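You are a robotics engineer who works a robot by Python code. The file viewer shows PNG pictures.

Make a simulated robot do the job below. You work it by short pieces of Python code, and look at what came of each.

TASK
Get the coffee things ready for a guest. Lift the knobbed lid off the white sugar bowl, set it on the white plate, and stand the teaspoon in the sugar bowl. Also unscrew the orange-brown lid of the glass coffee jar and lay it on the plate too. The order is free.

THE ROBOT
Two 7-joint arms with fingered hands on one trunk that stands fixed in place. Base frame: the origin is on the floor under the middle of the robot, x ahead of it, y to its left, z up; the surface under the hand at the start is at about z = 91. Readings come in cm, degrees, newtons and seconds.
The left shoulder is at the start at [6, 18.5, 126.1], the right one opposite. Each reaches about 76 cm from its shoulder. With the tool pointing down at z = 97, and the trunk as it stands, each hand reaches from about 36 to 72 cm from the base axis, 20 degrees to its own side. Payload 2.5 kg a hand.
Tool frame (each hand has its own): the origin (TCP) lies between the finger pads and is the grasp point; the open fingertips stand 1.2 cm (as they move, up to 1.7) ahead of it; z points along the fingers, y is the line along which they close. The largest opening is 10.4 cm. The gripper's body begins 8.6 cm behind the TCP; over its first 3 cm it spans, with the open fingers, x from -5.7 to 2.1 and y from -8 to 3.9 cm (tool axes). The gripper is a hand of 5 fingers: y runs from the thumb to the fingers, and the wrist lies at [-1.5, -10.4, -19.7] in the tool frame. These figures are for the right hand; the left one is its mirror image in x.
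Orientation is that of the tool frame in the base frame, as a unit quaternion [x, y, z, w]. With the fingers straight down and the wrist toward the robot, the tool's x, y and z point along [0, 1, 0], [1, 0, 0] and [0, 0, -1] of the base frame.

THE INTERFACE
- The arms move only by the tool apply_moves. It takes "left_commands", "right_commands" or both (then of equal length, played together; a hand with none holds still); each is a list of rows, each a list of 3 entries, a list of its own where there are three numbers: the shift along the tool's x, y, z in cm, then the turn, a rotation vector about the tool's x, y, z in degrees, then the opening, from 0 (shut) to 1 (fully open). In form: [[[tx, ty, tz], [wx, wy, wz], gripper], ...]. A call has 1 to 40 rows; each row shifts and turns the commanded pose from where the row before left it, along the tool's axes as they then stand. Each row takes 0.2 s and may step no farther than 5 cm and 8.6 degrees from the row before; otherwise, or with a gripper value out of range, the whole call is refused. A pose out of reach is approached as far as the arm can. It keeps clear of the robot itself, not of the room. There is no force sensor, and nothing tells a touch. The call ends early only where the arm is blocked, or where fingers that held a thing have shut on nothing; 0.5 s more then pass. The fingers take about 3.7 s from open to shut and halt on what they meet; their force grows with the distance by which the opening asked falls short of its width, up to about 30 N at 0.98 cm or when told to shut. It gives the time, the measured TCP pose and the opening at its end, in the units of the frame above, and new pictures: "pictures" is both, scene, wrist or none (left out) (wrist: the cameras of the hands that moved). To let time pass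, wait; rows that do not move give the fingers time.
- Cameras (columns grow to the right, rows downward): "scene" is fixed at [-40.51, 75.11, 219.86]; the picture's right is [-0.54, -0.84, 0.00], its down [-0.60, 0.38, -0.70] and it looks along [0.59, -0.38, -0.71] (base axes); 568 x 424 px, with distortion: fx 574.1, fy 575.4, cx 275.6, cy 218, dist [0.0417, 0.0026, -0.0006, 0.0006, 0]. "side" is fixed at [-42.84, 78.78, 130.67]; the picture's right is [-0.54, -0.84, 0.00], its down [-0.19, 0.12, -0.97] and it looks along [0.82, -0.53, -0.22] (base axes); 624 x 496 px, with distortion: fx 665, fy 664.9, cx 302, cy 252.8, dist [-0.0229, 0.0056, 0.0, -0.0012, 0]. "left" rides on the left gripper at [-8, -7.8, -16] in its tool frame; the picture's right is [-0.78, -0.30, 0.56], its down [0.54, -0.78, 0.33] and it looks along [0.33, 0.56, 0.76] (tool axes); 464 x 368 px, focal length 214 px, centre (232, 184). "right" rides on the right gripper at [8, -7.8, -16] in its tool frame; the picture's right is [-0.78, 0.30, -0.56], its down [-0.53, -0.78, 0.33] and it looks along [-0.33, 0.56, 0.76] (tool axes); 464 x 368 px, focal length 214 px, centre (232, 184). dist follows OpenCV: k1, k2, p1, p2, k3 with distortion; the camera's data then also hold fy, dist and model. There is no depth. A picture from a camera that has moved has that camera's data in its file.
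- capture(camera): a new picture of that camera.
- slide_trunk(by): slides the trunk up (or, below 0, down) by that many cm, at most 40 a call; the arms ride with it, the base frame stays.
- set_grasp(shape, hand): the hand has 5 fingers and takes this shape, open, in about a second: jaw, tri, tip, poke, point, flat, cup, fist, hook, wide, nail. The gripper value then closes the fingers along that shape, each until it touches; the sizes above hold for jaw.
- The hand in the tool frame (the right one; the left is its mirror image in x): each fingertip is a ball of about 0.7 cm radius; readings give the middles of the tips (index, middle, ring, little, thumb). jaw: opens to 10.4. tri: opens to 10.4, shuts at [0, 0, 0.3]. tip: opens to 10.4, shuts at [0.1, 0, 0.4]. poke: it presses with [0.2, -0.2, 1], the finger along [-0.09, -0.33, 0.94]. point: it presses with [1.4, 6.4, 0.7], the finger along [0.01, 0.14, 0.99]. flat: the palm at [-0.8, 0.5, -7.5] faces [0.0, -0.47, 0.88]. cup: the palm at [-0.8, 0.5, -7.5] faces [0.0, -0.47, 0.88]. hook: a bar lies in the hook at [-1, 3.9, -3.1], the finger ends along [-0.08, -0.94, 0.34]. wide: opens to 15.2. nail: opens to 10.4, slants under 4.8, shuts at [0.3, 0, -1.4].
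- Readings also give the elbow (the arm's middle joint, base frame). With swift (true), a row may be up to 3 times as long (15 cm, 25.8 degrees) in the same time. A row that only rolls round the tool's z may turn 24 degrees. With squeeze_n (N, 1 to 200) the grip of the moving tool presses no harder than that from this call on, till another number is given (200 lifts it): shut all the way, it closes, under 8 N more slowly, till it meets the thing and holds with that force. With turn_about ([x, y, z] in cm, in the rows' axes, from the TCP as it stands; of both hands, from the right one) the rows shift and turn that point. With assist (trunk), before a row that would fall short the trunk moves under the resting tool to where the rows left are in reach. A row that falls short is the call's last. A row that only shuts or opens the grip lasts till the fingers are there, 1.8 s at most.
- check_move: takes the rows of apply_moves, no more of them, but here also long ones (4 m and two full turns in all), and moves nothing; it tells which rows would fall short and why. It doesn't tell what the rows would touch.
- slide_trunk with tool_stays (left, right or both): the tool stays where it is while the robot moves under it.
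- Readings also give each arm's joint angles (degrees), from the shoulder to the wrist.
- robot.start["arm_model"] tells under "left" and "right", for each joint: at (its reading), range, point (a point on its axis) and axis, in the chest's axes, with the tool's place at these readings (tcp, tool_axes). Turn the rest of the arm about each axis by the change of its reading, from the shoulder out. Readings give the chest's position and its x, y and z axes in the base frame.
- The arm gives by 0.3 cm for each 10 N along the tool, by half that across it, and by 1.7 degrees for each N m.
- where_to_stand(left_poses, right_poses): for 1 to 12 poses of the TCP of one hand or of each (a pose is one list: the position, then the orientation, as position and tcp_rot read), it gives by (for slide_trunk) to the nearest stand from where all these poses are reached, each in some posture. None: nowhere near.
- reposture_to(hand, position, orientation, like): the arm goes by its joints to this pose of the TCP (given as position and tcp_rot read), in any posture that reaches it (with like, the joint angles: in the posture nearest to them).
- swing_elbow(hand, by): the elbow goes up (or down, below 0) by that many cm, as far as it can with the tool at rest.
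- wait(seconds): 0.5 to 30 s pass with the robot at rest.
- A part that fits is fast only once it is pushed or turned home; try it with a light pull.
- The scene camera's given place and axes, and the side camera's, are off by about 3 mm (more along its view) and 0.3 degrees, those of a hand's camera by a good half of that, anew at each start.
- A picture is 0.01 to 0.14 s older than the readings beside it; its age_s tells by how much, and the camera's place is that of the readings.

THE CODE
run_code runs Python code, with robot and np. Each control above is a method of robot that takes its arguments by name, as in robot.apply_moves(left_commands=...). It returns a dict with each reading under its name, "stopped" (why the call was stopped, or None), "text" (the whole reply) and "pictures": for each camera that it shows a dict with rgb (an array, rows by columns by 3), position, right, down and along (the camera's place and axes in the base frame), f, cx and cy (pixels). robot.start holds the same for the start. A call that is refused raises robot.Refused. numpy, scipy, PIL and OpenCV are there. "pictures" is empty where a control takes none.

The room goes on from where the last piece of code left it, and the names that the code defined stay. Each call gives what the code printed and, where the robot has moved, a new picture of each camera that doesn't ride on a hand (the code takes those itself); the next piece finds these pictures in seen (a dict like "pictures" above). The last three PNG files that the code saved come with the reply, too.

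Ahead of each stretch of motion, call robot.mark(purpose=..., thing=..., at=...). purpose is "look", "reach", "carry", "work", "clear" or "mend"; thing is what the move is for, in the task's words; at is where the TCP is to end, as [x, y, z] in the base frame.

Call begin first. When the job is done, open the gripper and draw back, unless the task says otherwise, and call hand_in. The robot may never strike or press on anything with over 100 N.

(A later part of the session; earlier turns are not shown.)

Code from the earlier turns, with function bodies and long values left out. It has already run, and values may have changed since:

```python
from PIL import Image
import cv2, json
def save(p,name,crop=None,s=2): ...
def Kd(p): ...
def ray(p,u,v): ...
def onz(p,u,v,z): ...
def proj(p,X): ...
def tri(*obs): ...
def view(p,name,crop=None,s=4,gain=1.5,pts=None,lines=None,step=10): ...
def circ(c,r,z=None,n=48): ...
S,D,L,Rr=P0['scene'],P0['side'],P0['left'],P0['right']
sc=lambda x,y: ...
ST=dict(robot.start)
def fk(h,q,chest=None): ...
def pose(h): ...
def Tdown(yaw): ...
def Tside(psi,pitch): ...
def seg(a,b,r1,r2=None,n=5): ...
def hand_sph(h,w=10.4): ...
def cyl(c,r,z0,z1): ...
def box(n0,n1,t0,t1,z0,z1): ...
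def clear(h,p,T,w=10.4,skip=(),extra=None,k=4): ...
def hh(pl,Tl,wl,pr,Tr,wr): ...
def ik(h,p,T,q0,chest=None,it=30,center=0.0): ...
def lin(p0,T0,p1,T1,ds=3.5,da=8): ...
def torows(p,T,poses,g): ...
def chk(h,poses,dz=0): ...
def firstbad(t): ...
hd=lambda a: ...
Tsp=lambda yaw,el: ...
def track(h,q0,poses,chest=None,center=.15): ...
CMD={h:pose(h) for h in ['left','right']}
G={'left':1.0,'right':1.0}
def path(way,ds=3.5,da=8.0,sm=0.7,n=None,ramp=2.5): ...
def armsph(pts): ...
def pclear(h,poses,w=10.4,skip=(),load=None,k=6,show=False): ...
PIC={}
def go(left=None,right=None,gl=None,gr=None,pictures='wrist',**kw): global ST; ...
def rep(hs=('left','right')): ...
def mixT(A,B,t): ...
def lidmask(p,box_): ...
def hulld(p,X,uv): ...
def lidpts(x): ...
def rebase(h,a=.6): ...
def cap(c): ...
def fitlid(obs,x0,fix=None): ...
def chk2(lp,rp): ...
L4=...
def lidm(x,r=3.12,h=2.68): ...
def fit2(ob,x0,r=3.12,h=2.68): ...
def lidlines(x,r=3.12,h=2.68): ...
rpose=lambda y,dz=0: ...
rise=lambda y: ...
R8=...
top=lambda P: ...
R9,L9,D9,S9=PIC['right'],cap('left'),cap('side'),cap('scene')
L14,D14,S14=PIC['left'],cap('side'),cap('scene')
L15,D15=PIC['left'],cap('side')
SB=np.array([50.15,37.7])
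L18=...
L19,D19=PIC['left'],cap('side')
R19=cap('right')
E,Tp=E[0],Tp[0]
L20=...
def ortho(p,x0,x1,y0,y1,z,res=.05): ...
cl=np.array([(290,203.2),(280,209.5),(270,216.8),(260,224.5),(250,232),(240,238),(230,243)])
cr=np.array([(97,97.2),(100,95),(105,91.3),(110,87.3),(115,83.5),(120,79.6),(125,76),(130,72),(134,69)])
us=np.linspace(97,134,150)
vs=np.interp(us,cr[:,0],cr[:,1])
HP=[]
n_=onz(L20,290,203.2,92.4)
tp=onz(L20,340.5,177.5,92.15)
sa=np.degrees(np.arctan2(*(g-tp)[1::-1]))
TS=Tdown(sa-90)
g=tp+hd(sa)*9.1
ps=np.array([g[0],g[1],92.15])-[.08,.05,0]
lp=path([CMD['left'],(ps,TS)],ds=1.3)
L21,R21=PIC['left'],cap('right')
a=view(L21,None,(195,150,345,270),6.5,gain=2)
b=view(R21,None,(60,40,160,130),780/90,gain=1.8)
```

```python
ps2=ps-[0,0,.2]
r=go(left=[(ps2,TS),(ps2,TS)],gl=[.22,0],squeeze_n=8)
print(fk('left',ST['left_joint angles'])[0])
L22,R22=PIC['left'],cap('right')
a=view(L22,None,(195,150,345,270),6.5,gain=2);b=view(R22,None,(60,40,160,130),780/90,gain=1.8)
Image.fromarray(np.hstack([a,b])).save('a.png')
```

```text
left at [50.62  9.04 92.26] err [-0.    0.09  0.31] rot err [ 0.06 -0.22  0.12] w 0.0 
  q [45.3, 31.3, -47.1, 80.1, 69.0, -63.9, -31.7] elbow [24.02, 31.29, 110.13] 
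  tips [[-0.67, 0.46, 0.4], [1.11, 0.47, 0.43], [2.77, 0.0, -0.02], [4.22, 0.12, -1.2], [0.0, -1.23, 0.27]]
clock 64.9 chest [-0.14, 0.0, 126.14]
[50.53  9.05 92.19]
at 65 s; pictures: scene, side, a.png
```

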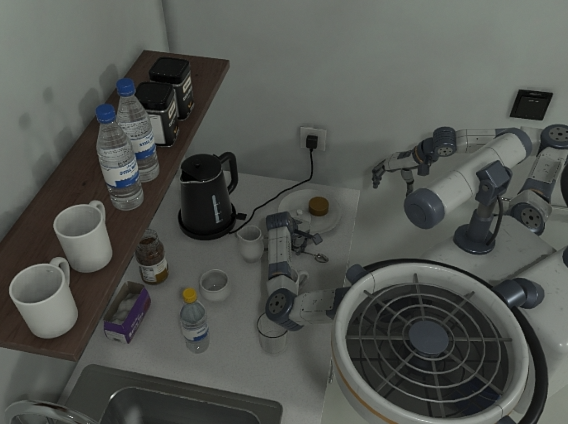

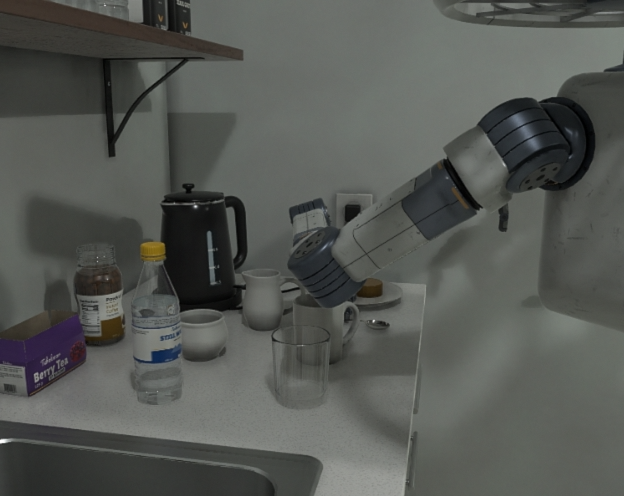

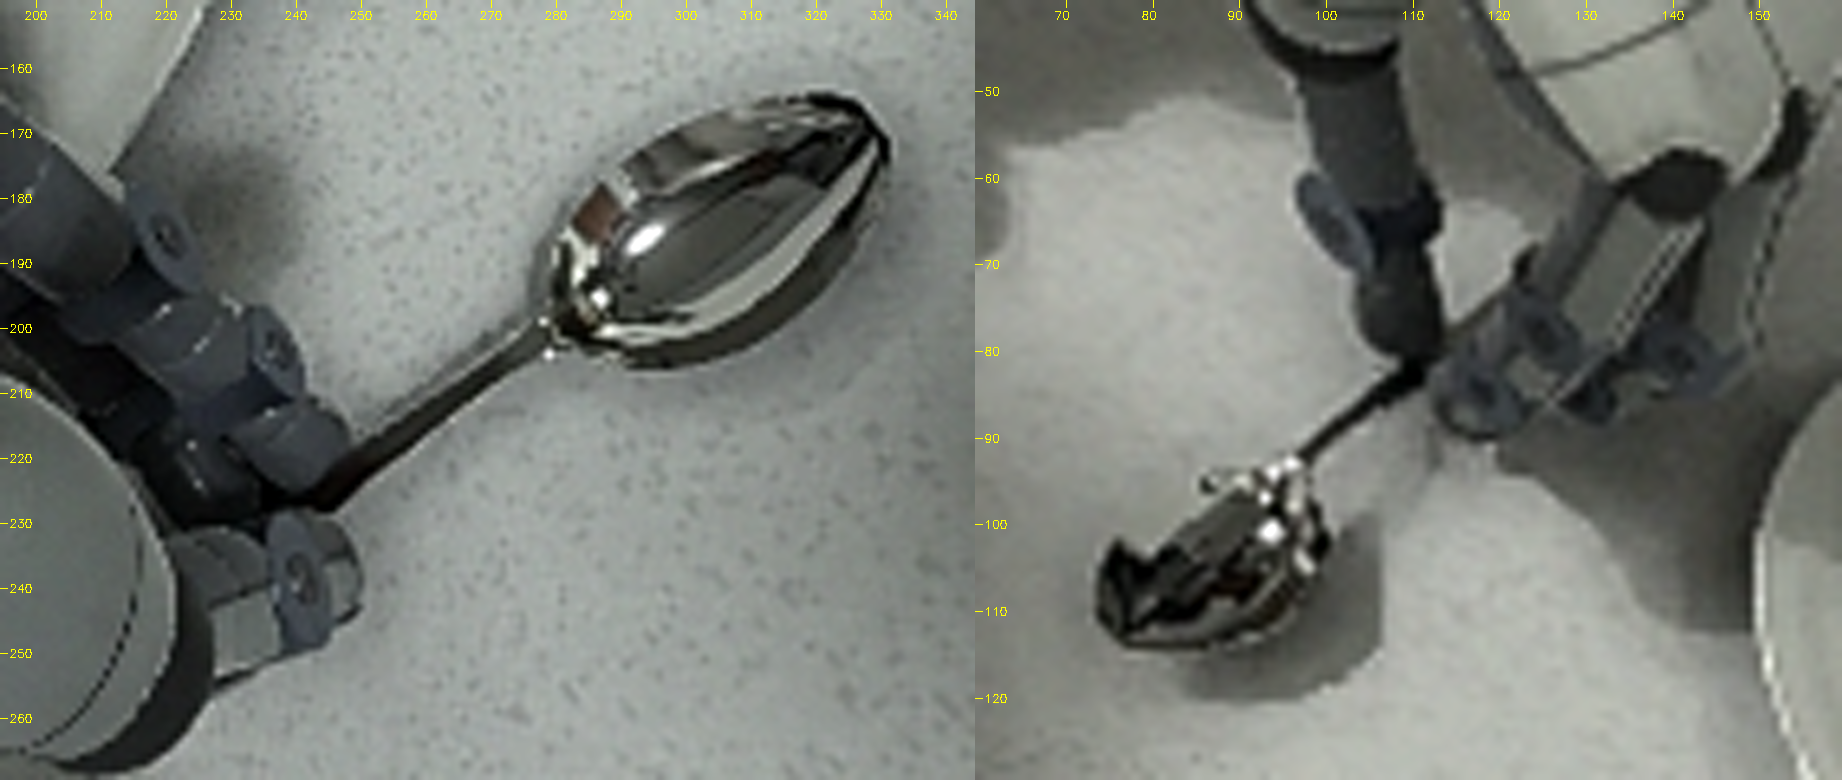

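```python
robot.mark(purpose='carry',thing='teaspoon',at=[52.6,40.9,99.6])
r=go(left=[(ps2+[0,0,z],TS) for z in (.5,1.2,2.0,2.8,3.6)])
L23,R23,D23=PIC['left'],cap('right'),cap('side')
a=view(L23,None,(195,150,345,270),6.5,gain=2);b=view(R23,None,(60,20,160,120),7.8,gain=1.8)
Image.fromarray(np.hstack([a,b])).save('a.png')
view(D23,'b.png',(310,260,420,340),9,gain=2)
```

```text
left at [50.51  9.07 95.46] err [-0.11  0.12 -0.09] rot err [ 0.03 -0.11  0.12] w 0.0 
  q [47.7, 32.6, -46.0, 84.0, 69.9, -67.9, -28.3] elbow [24.23, 31.74, 111.52] 
  tips [[-0.56, 0.4, 0.51], [1.1, 0.27, 0.38], [2.68, 0.14, -0.02], [4.08, 0.51, -1.23], [0.02, -0.48, 0.21]]
clock 66.4 chest [0.04, -0.17, 126.17]
at 66 s; pictures: scene, side, a.png, b.png
```

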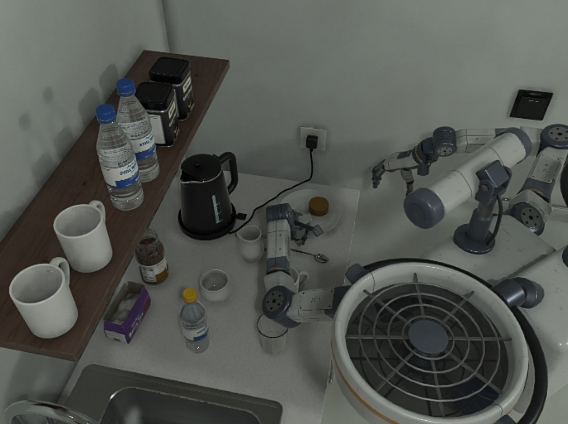

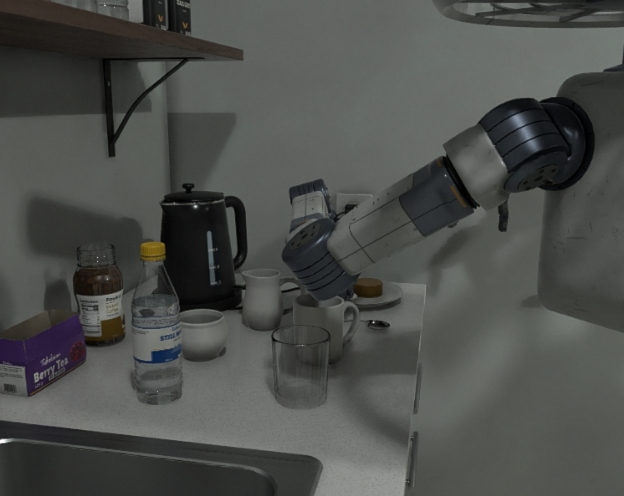

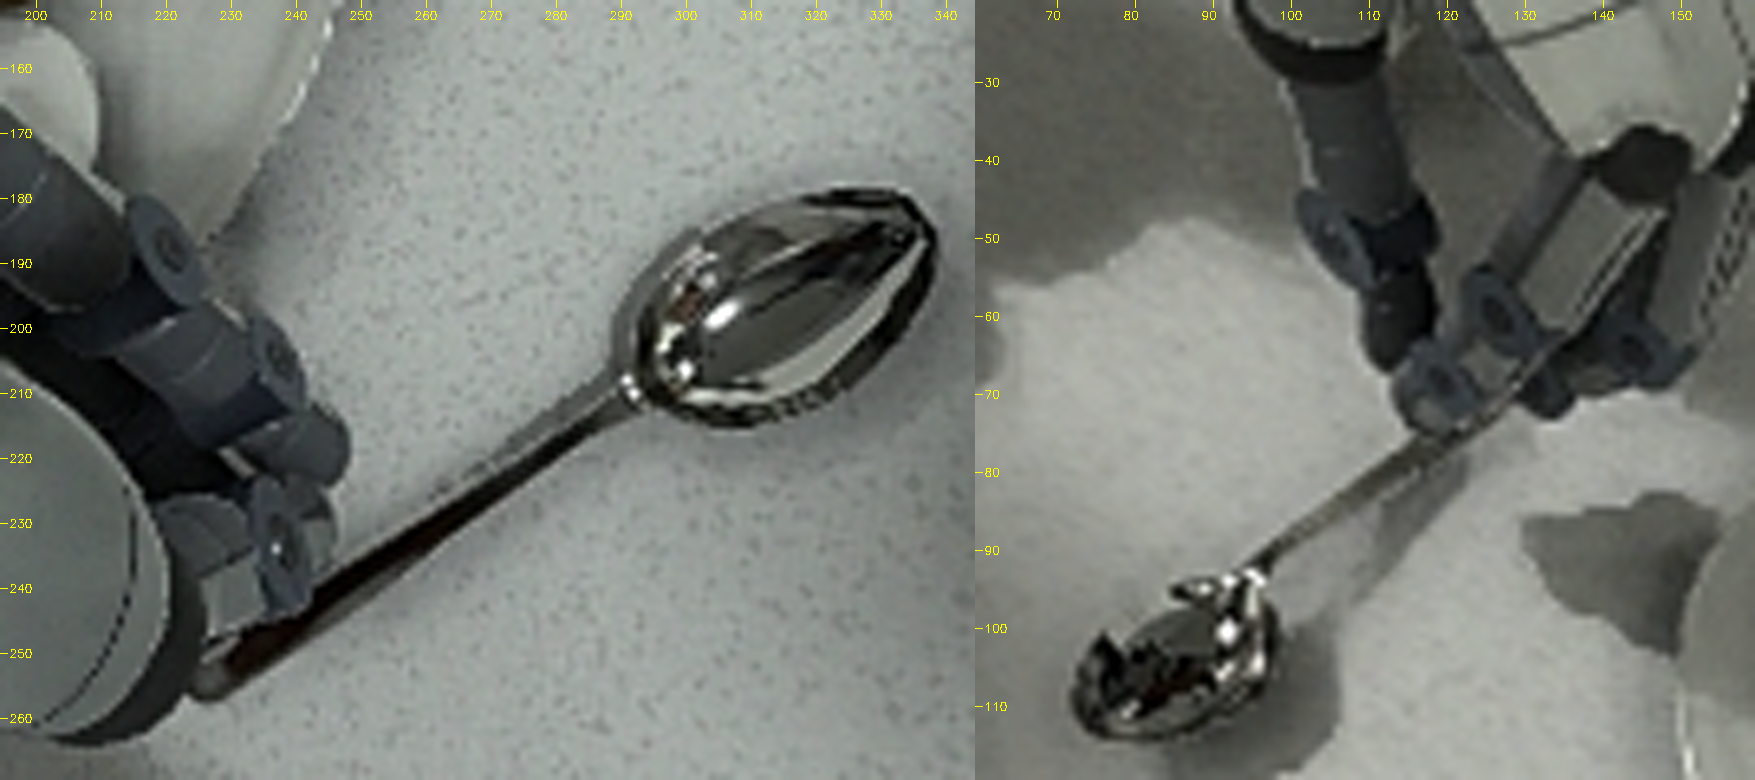

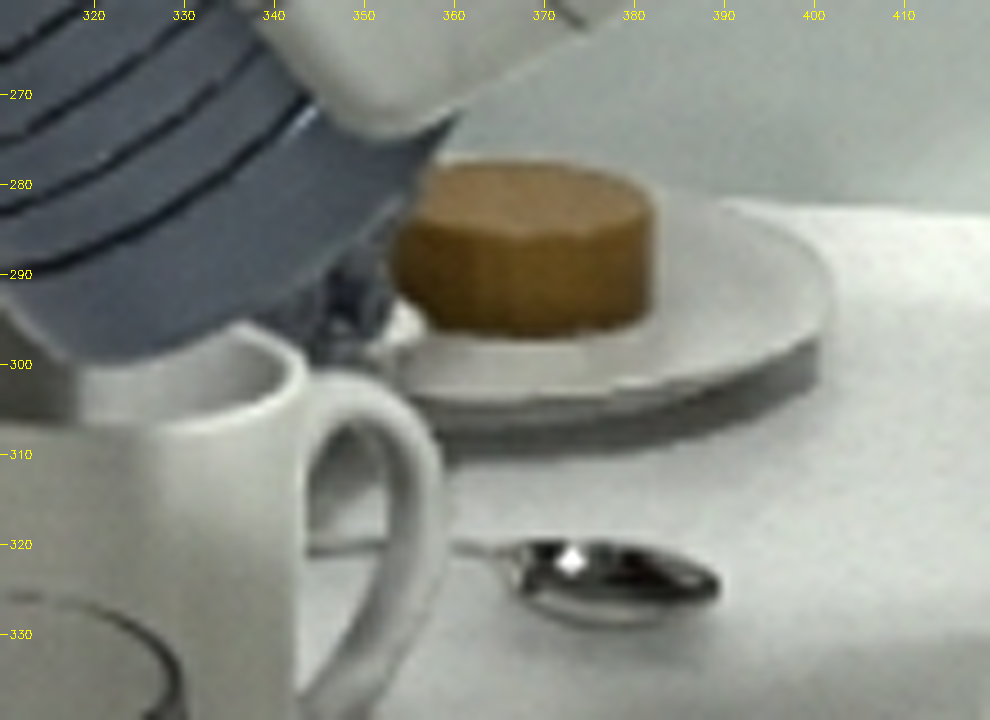

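```python
print(clear('left',*CMD['left'],10.4,k=6))
robot.mark(purpose='mend',thing='teaspoon',at=[50.8,9.8,91.0])
r=robot.set_grasp(shape='nail',hand='left');ST.update(r);G['left']=1.0
rep(['left']);print(r['stopped'])
L24,R24,D24,S24=cap('left'),cap('right'),cap('side'),cap('scene')
a=view(L24,None,(170,140,350,320),5,gain=2);b=view(R24,None,(50,0,200,150),6,gain=1.8)
Image.fromarray(np.hstack([a,b])).save('a.png')
view(L24,'b.png',(210,165,350,270),9,gain=2)
```

```text
[(2.4, 'slid', 'finger'), (3.0, 'plate', 'finger'), (3.5, 'counter', 'finger'), (4.1, 'sknob', 'finger'), (4.8, 'jugh', 'thumb'), (5.3, 'spoon', 'finger')]
left at [50.51  9.09 95.42] err [-0.11  0.14 -0.13] rot err [-0.08 -0.14  0.12] w 9.59 
  q [47.7, 32.6, -46.0, 83.9, 69.9, -67.9, -28.4] elbow [24.23, 31.74, 111.52] 
  tips [[-0.09, 5.62, 0.31], [0.96, -0.46, -4.67], [2.4, -0.89, -5.22], [3.67, -0.89, -5.85], [-0.01, -5.75, 0.23]]
clock 67.3 chest [0.04, -0.16, 126.18]
None
at 67 s; pictures: scene, side, a.png, b.png
```

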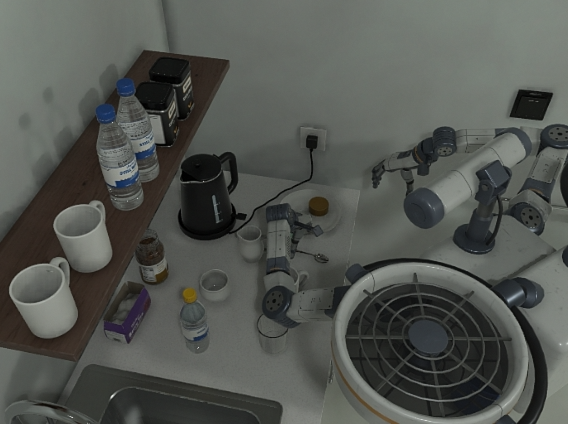

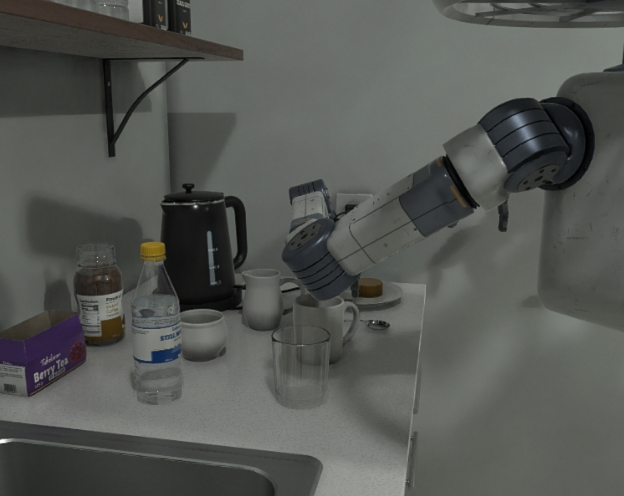

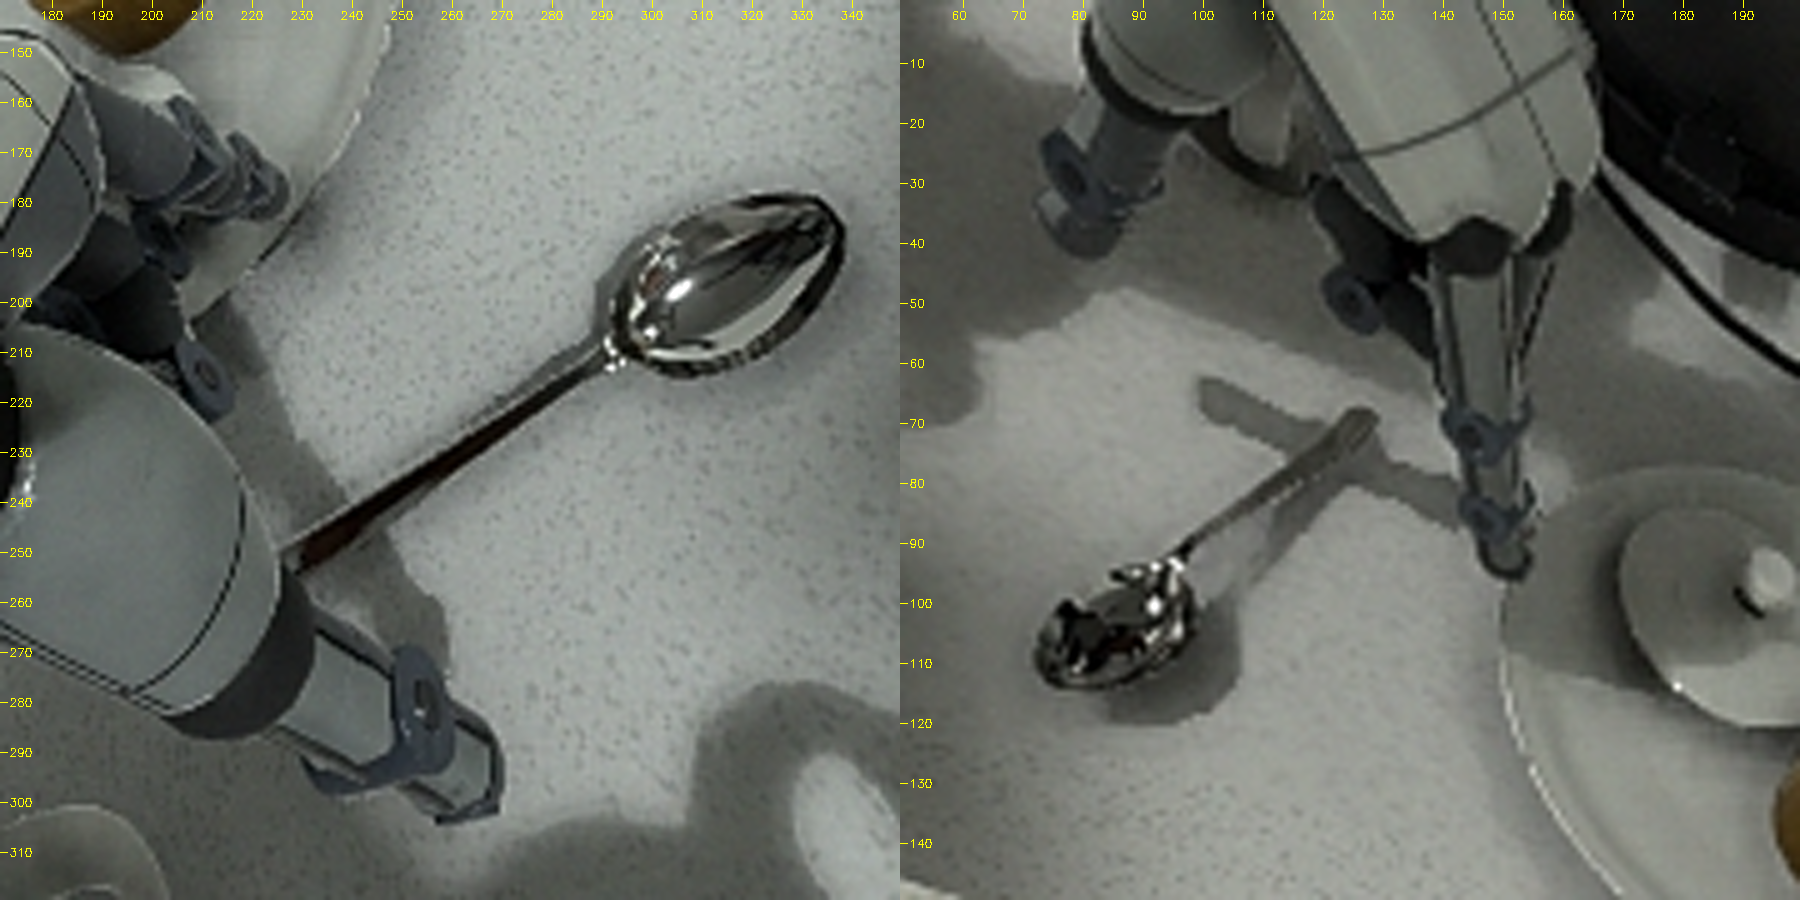

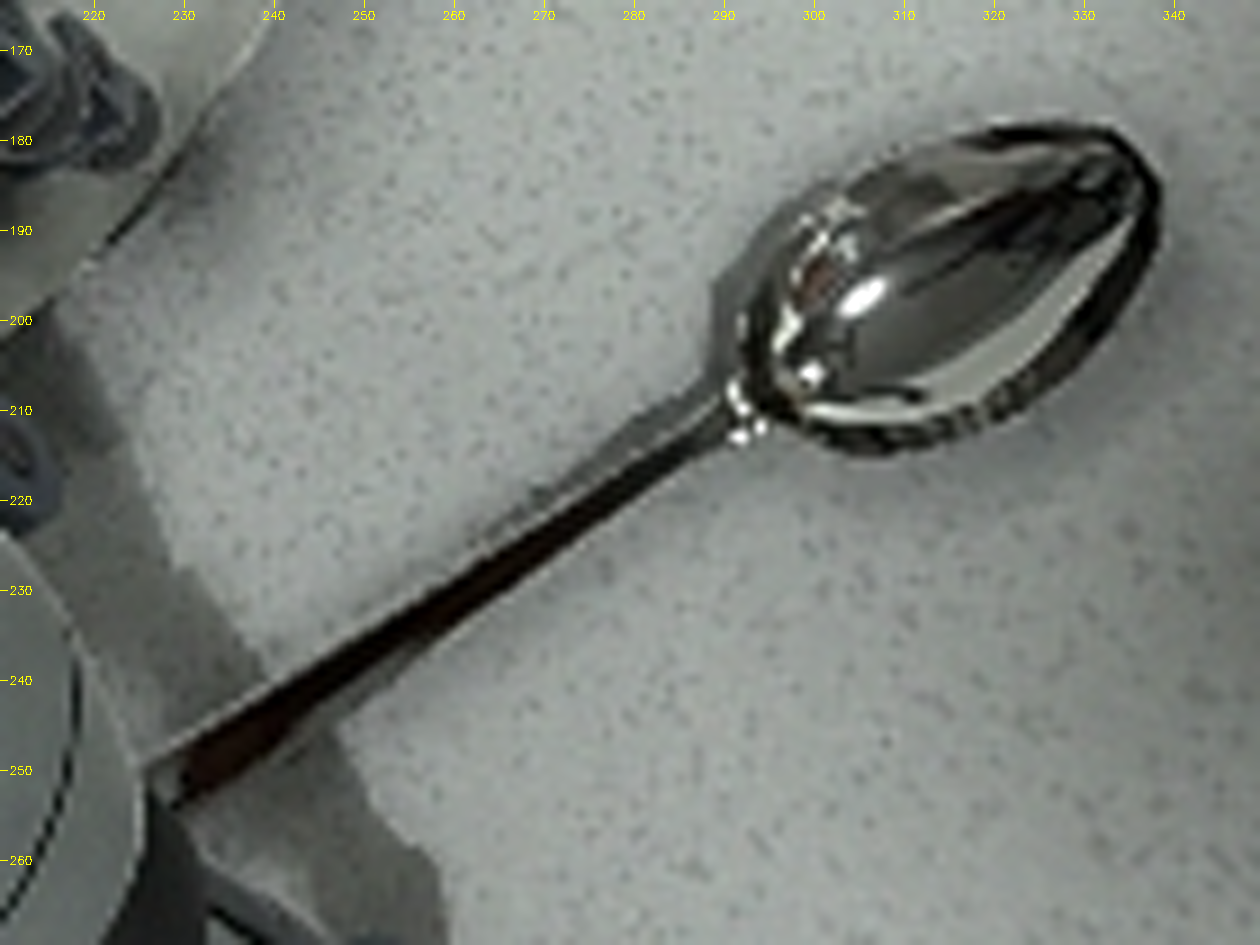

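```python
def curve(A,cl,B,cr):
    cr=np.array(cr,float);us=np.linspace(cr[0,0],cr[-1,0],150);vs=np.interp(us,cr[:,0],cr[:,1]);out=[]
    for u,v in cl:
        o1,r1=ray(A,u,v);best=None
        for a,b in zip(us,vs):
            o2_,r2=ray(B,a,b);n=np.cross(r1,r2);dd=abs((o2_-o1)@n)/np.linalg.norm(n)
            if best is None or dd<best[0]:best=(dd,a,b)
        out.append(tri((A,u,v),(B,best[1],best[2]))[0])
    return np.array(out)
cl=[(290,210.8),(280,216.7),(270,223.5),(260,230.3),(250,237.2),(240,244),(230,251)]
C=curve(L24,cl,R24,[(94,94),(97,91.5),(103,86.5),(110,81.3),(118,75.2),(125,70),(129,67.5)]);print(C)
C2=np.array([onz(L24,u,v,z-.2) for (u,v),z in zip(cl,C[:,2])]);tp=onz(L24,336.5,182.5,92.1)
sa=np.degrees(np.arctan2(*(C2[5]-C2[1])[1::-1]));print(C2,tp,sa,np.linalg.norm(C2-tp,axis=1))
g=C2[3];TS=Tdown(sa-90)
ps=np.array([g[0],g[1],92.6])-TS@[-.3,0,0]+[.03,-.08,0]
lp=path([CMD['left'],(ps+[0,0,2],TS),(ps,TS)],ds=1,n=14,sm=.4)
r=go(left=lp,gl=.19)
L25,R25=PIC['left'],cap('right')
p,T=pose('left');tips=np.array(ST['left_fingertips'])[[0,4]]@T.T+p;print(tips)
a=view(L25,None,(170,140,350,320),5,gain=2,pts=tips);b=view(R25,None,(60,30,160,130),9,gain=1.8,pts=tips)
Image.fromarray(np.hstack([a,b])).save('a.png')
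```

```text
[[46.45  7.26 92.95]
 [47.37  7.79 92.94]
 [48.39  8.42 92.83]
 [49.47  9.07 92.66]
 [50.6   9.76 92.46]
 [51.79 10.49 92.29]
 [53.08 11.27 92.07]]
[[46.53  7.21 92.75]
 [47.46  7.75 92.74]
 [48.48  8.39 92.63]
 [49.57  9.04 92.46]
 [50.73  9.74 92.26]
 [51.93 10.47 92.09]
 [53.22 11.26 91.87]] [42.7   4.58 92.1 ] 31.36232336782799 [ 4.69  5.76  6.94  8.19  9.54 10.95 12.47]
left at [49.66  9.15 92.44] err [-0.19  0.03 -0.16] rot err [ 0.11  0.03 -0.29] w 2.02 
  q [43.6, 33.1, -46.6, 84.2, 67.6, -63.8, -28.1] elbow [23.38, 32.08, 109.98] 
  tips [[-0.33, 1.67, -1.39], [0.92, -0.44, -4.71], [2.51, -0.67, -5.58], [3.57, -0.82, -6.22], [-0.18, -1.8, -1.54]]
clock 70.6 chest [0.04, -0.16, 126.18]
[[50.24  7.55 93.83]
 [48.58 10.6  93.98]]
at 71 s; pictures: scene, side, a.png
```

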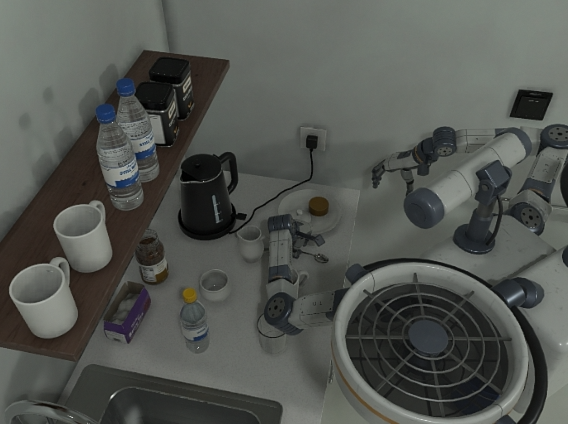

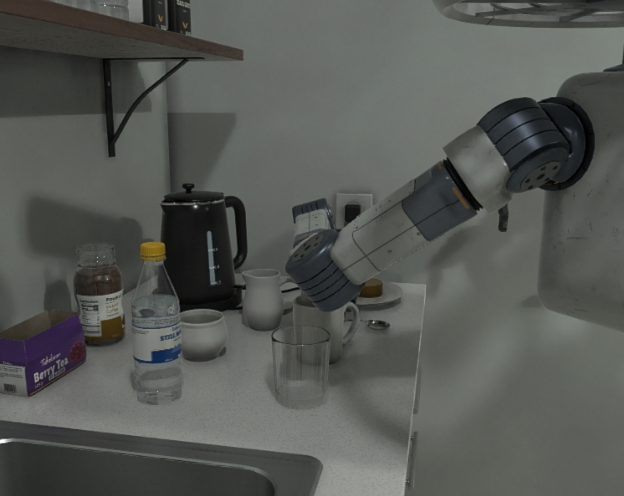

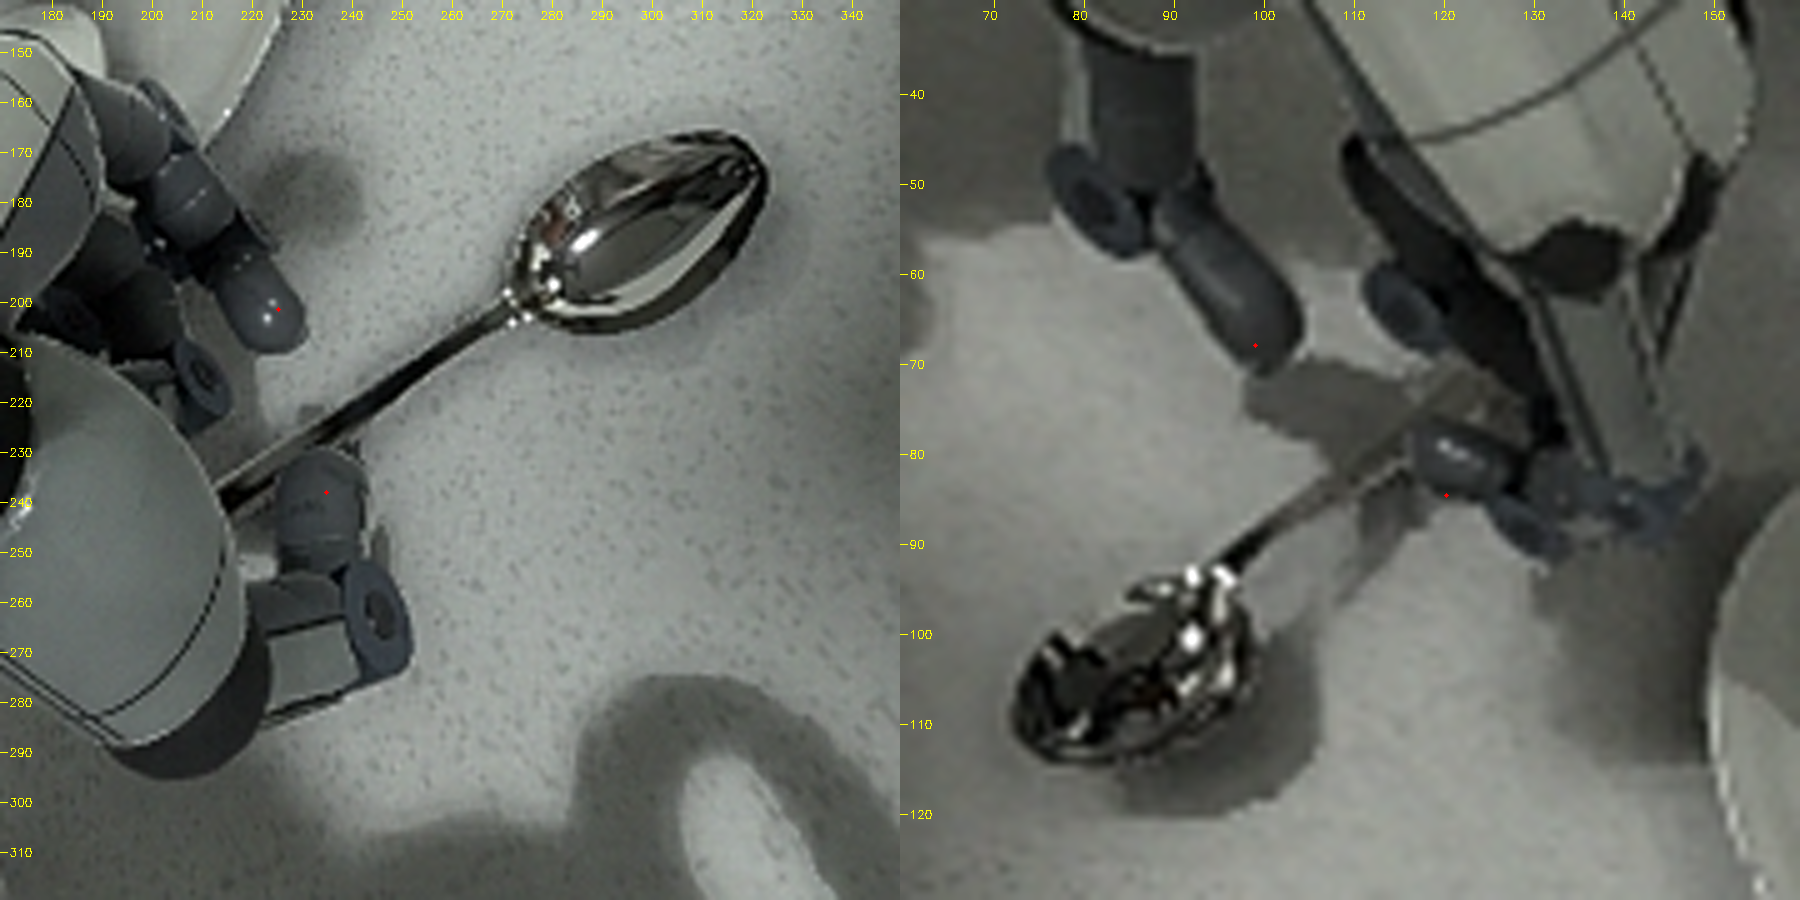

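```python
dL=np.array([-1.6,.9]);dR=np.array([.6,-3.3])
cl=np.array([(268,203),(260,208.5),(250,215.6),(240,222.5),(230,228.7),(220,235.3)])-dL
C=curve(L25,cl,R25,np.array([(94,94),(97,91.5),(103,86.5),(110,81.3),(118,75.2),(125,70),(129,67.5)])-dR)
p,T=pose('left');Ct=(C-p)@T;print(C,Ct,sep='\n')
print(fk('left',ST['left_joint angles'])[0])
dy=np.interp(-.3,Ct[:,0],Ct[:,1]);print('dy',dy)
ps3=np.array([ps[0],ps[1],90.2])+TS[:,1]*(dy+.05)
pclear('left',[(ps3+[0,0,0],TS)],w=2,k=6)
```

```text
[[46.62  7.26 92.45]
 [47.35  7.72 92.36]
 [48.34  8.33 92.22]
 [49.39  8.95 92.05]
 [50.45  9.56 91.95]
 [51.59 10.23 91.8 ]]
[[-3.58  0.05 -0.01]
 [-2.72  0.03  0.08]
 [-1.55  0.02  0.22]
 [-0.33  0.03  0.39]
 [ 0.89  0.06  0.49]
 [ 2.21  0.07  0.64]]
[49.79  9.09 92.42]
dy 0.033403450943252075
1 rows; end q [ 42.  32. -47.  81.  67. -61. -30.] max err 0.0 [(-1.8, 'counter', 'finger', 0), (1.6, 'spoon', 'finger', 0), (2.1, 'jugh', 'palm', 0), (2.2, 'plate', 'finger', 0), (3.4, 'glass', 'arm/load', 0), (4.1, 'slid', 'finger', 0)]
at 71 s; pictures: none, as the robot has not moved
```

```python
ps3[2]=90.25
robot.mark(purpose='mend',thing='teaspoon',at=[float(v) for v in ps3])
r=go(left=[(ps3+[0,0,z],TS) for z in (1.5,.7,.25,0,0)],gl=[.19]*4+[0],squeeze_n=5)
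print(fk('left',ST['left_joint angles'])[0])
L26,R26=PIC['left'],cap('right')
a=view(L26,None,(170,140,350,320),5,gain=2);b=view(R26,None,(60,30,160,130),9,gain=1.8)
Image.fromarray(np.hstack([a,b])).save('a.png')
```

```text
left at [49.78  9.07 90.21] err [-0.12  0.02 -0.04] rot err [ 0.    0.   -0.29] w 0.38 
  q [41.9, 31.9, -47.1, 81.3, 67.2, -61.0, -30.6] elbow [22.78, 31.51, 109.53] 
  tips [[-0.55, 0.58, -1.48], [0.88, -0.32, -5.36], [2.49, -0.65, -6.02], [3.52, -0.63, -6.63], [-0.32, -0.94, -1.56]]
clock 73.4 chest [0.03, -0.17, 126.18]
[49.81  8.94 90.24]
at 73 s; pictures: scene, side, a.png
```

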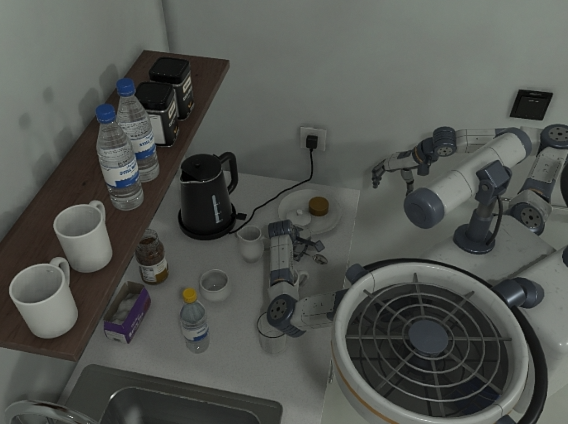

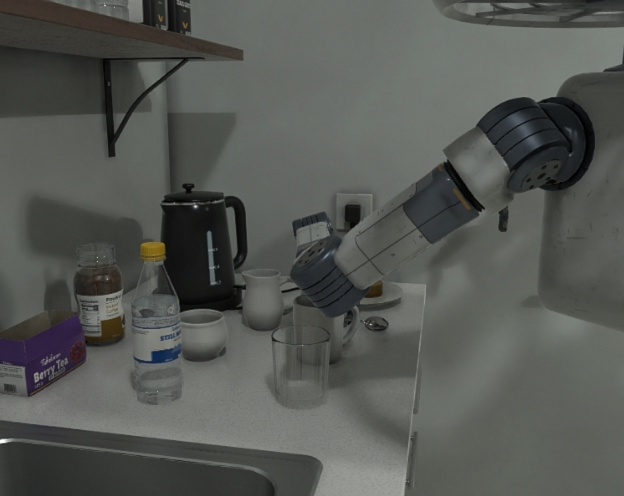

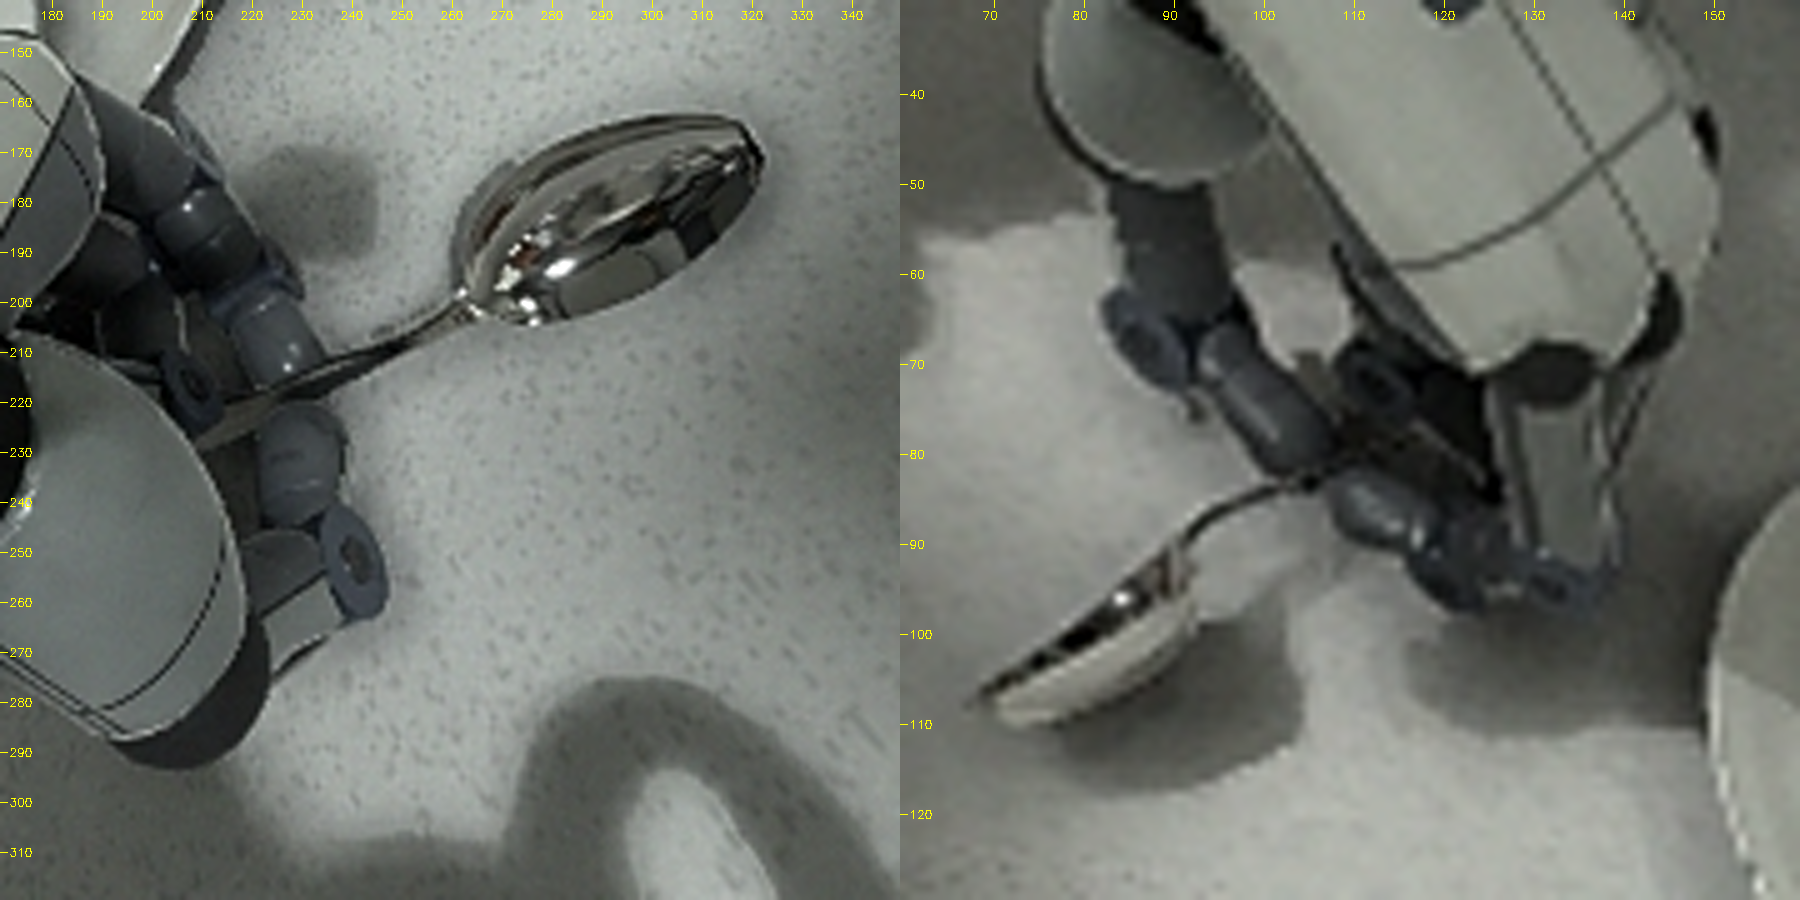

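```python
robot.mark(purpose='carry',thing='teaspoon',at=[52.6,40.9,99.6])
r=go(left=[(ps3+[0,0,z],TS) for z in (.5,1.3,2.1,2.9)])
L27,R27,D27=PIC['left'],cap('right'),cap('side')
a=view(L27,None,(170,140,350,320),5,gain=2);b=view(R27,None,(50,20,160,130),900/110,gain=1.8)
Image.fromarray(np.hstack([a,b])).save('a.png')
view(D27,'b.png',(310,260,420,340),9,gain=2)
```

```text
left at [49.87  9.28 93.16] err [-0.03  0.23  0.01] rot err [ 0.14 -0.08 -0.29] w 0.0 
  q [44.2, 33.1, -46.2, 84.8, 67.7, -64.8, -27.6] elbow [23.25, 31.82, 110.41] 
  tips [[-0.34, 0.48, -1.42], [0.84, -0.29, -5.76], [2.5, -0.47, -6.41], [3.68, -0.57, -6.87], [-0.31, -0.79, -1.57]]
clock 74.7 chest [0.05, -0.16, 126.17]
at 75 s; pictures: scene, side, a.png, b.png
```

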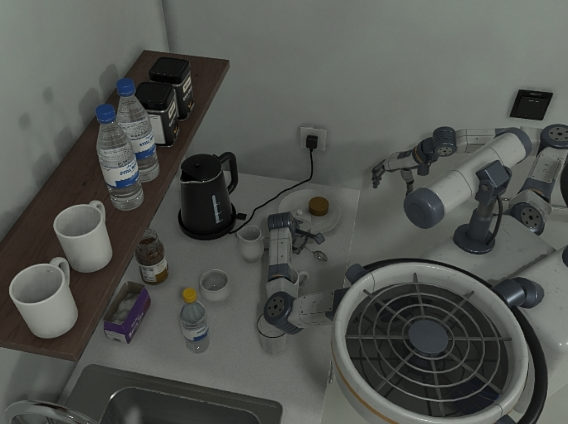

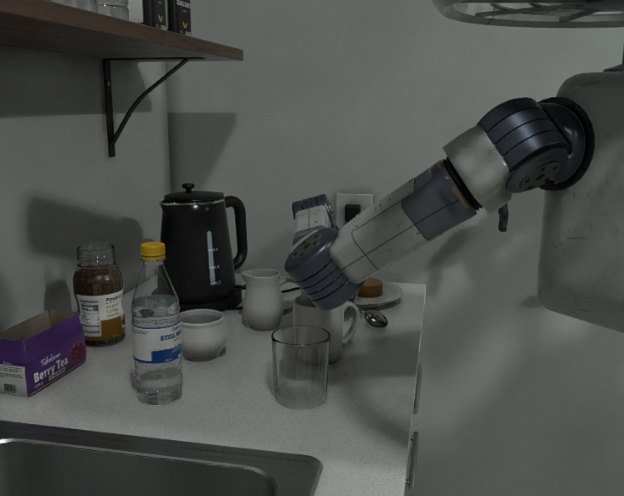

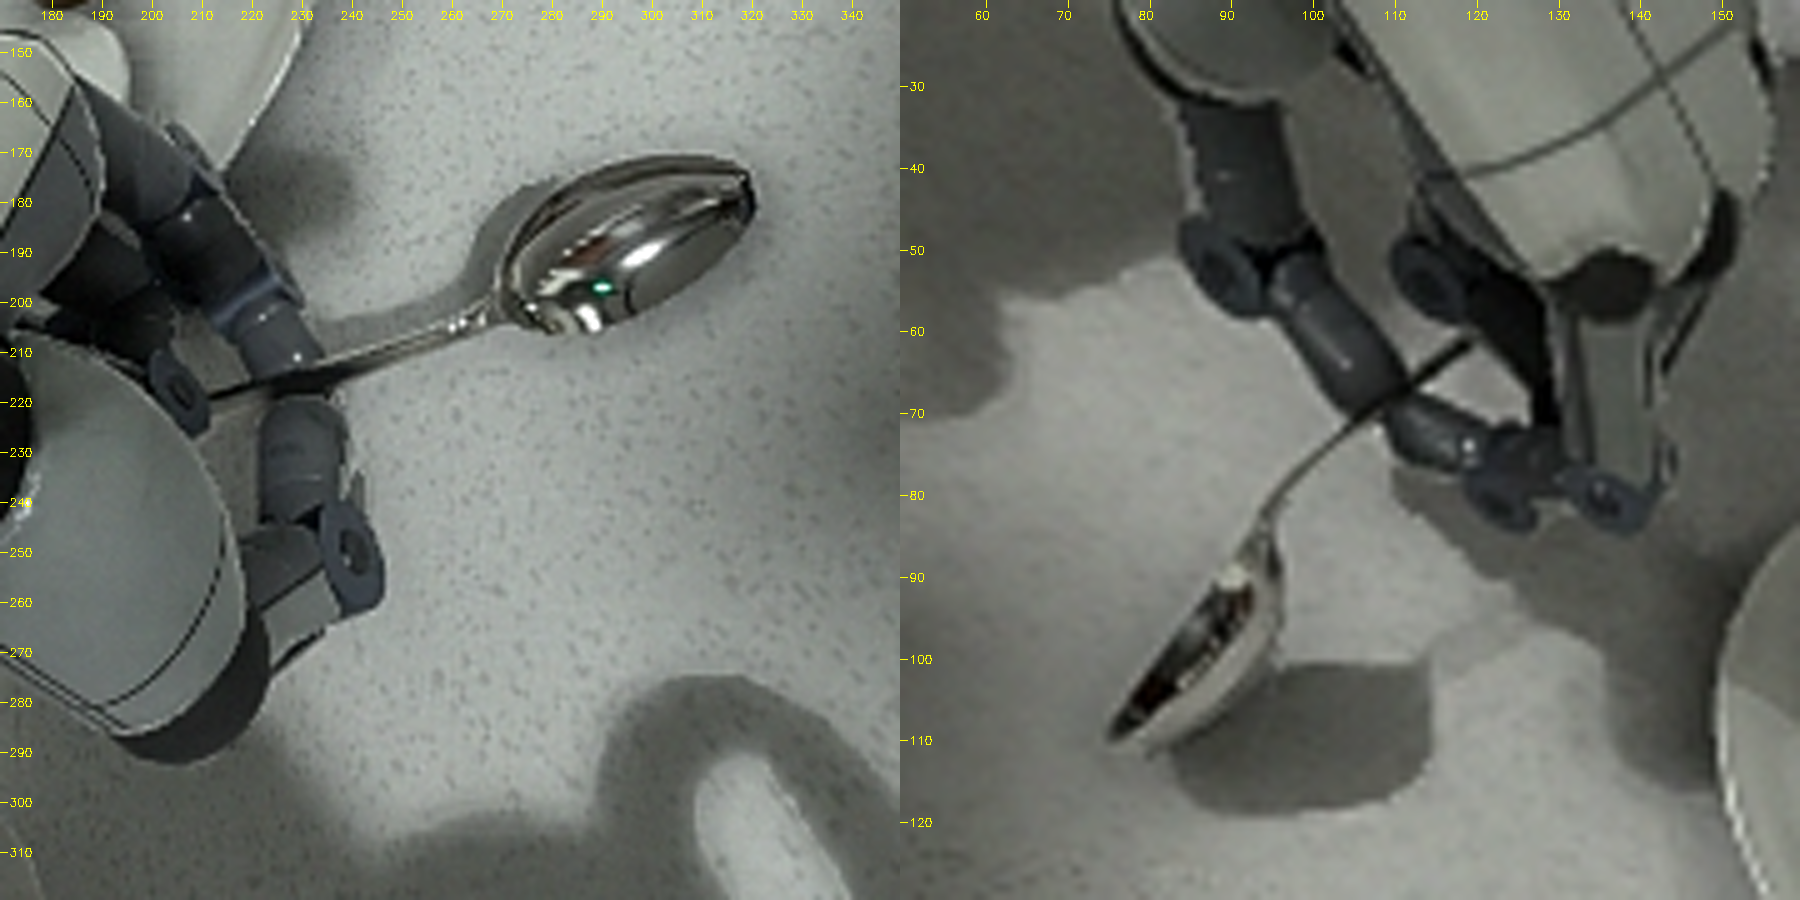

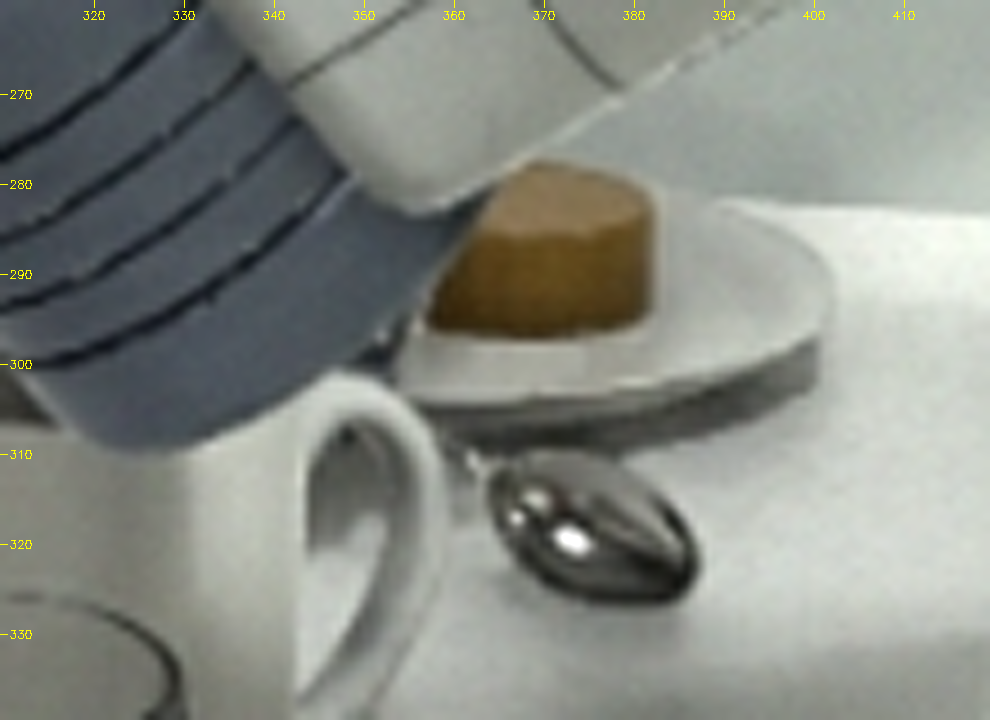

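```python
r=go(left=[(ps3+[0,0,z],TS) for z in (3.6,4.4,5.2,6.0)])
L28,R28,D28=PIC['left'],cap('right'),cap('side')
a=view(L28,None,(170,140,350,320),5,gain=2);b=view(R28,None,(50,10,160,120),900/110,gain=1.8)
Image.fromarray(np.hstack([a,b])).save('a.png')
view(D28,'b.png',(310,260,420,340),9,gain=2)
```

```text
left at [49.7   9.26 96.17] err [-0.2   0.21 -0.08] rot err [ 0.14 -0.08 -0.29] w 0.0 
  q [46.7, 34.1, -45.2, 87.9, 68.5, -68.6, -24.6] elbow [23.98, 32.6, 111.26] 
  tips [[-0.34, 0.48, -1.42], [0.85, -0.31, -5.47], [2.44, -0.63, -6.21], [3.57, -0.65, -6.74], [-0.22, -0.73, -1.56]]
clock 75.9 chest [0.04, -0.16, 126.17]
at 76 s; pictures: scene, side, a.png, b.png
```

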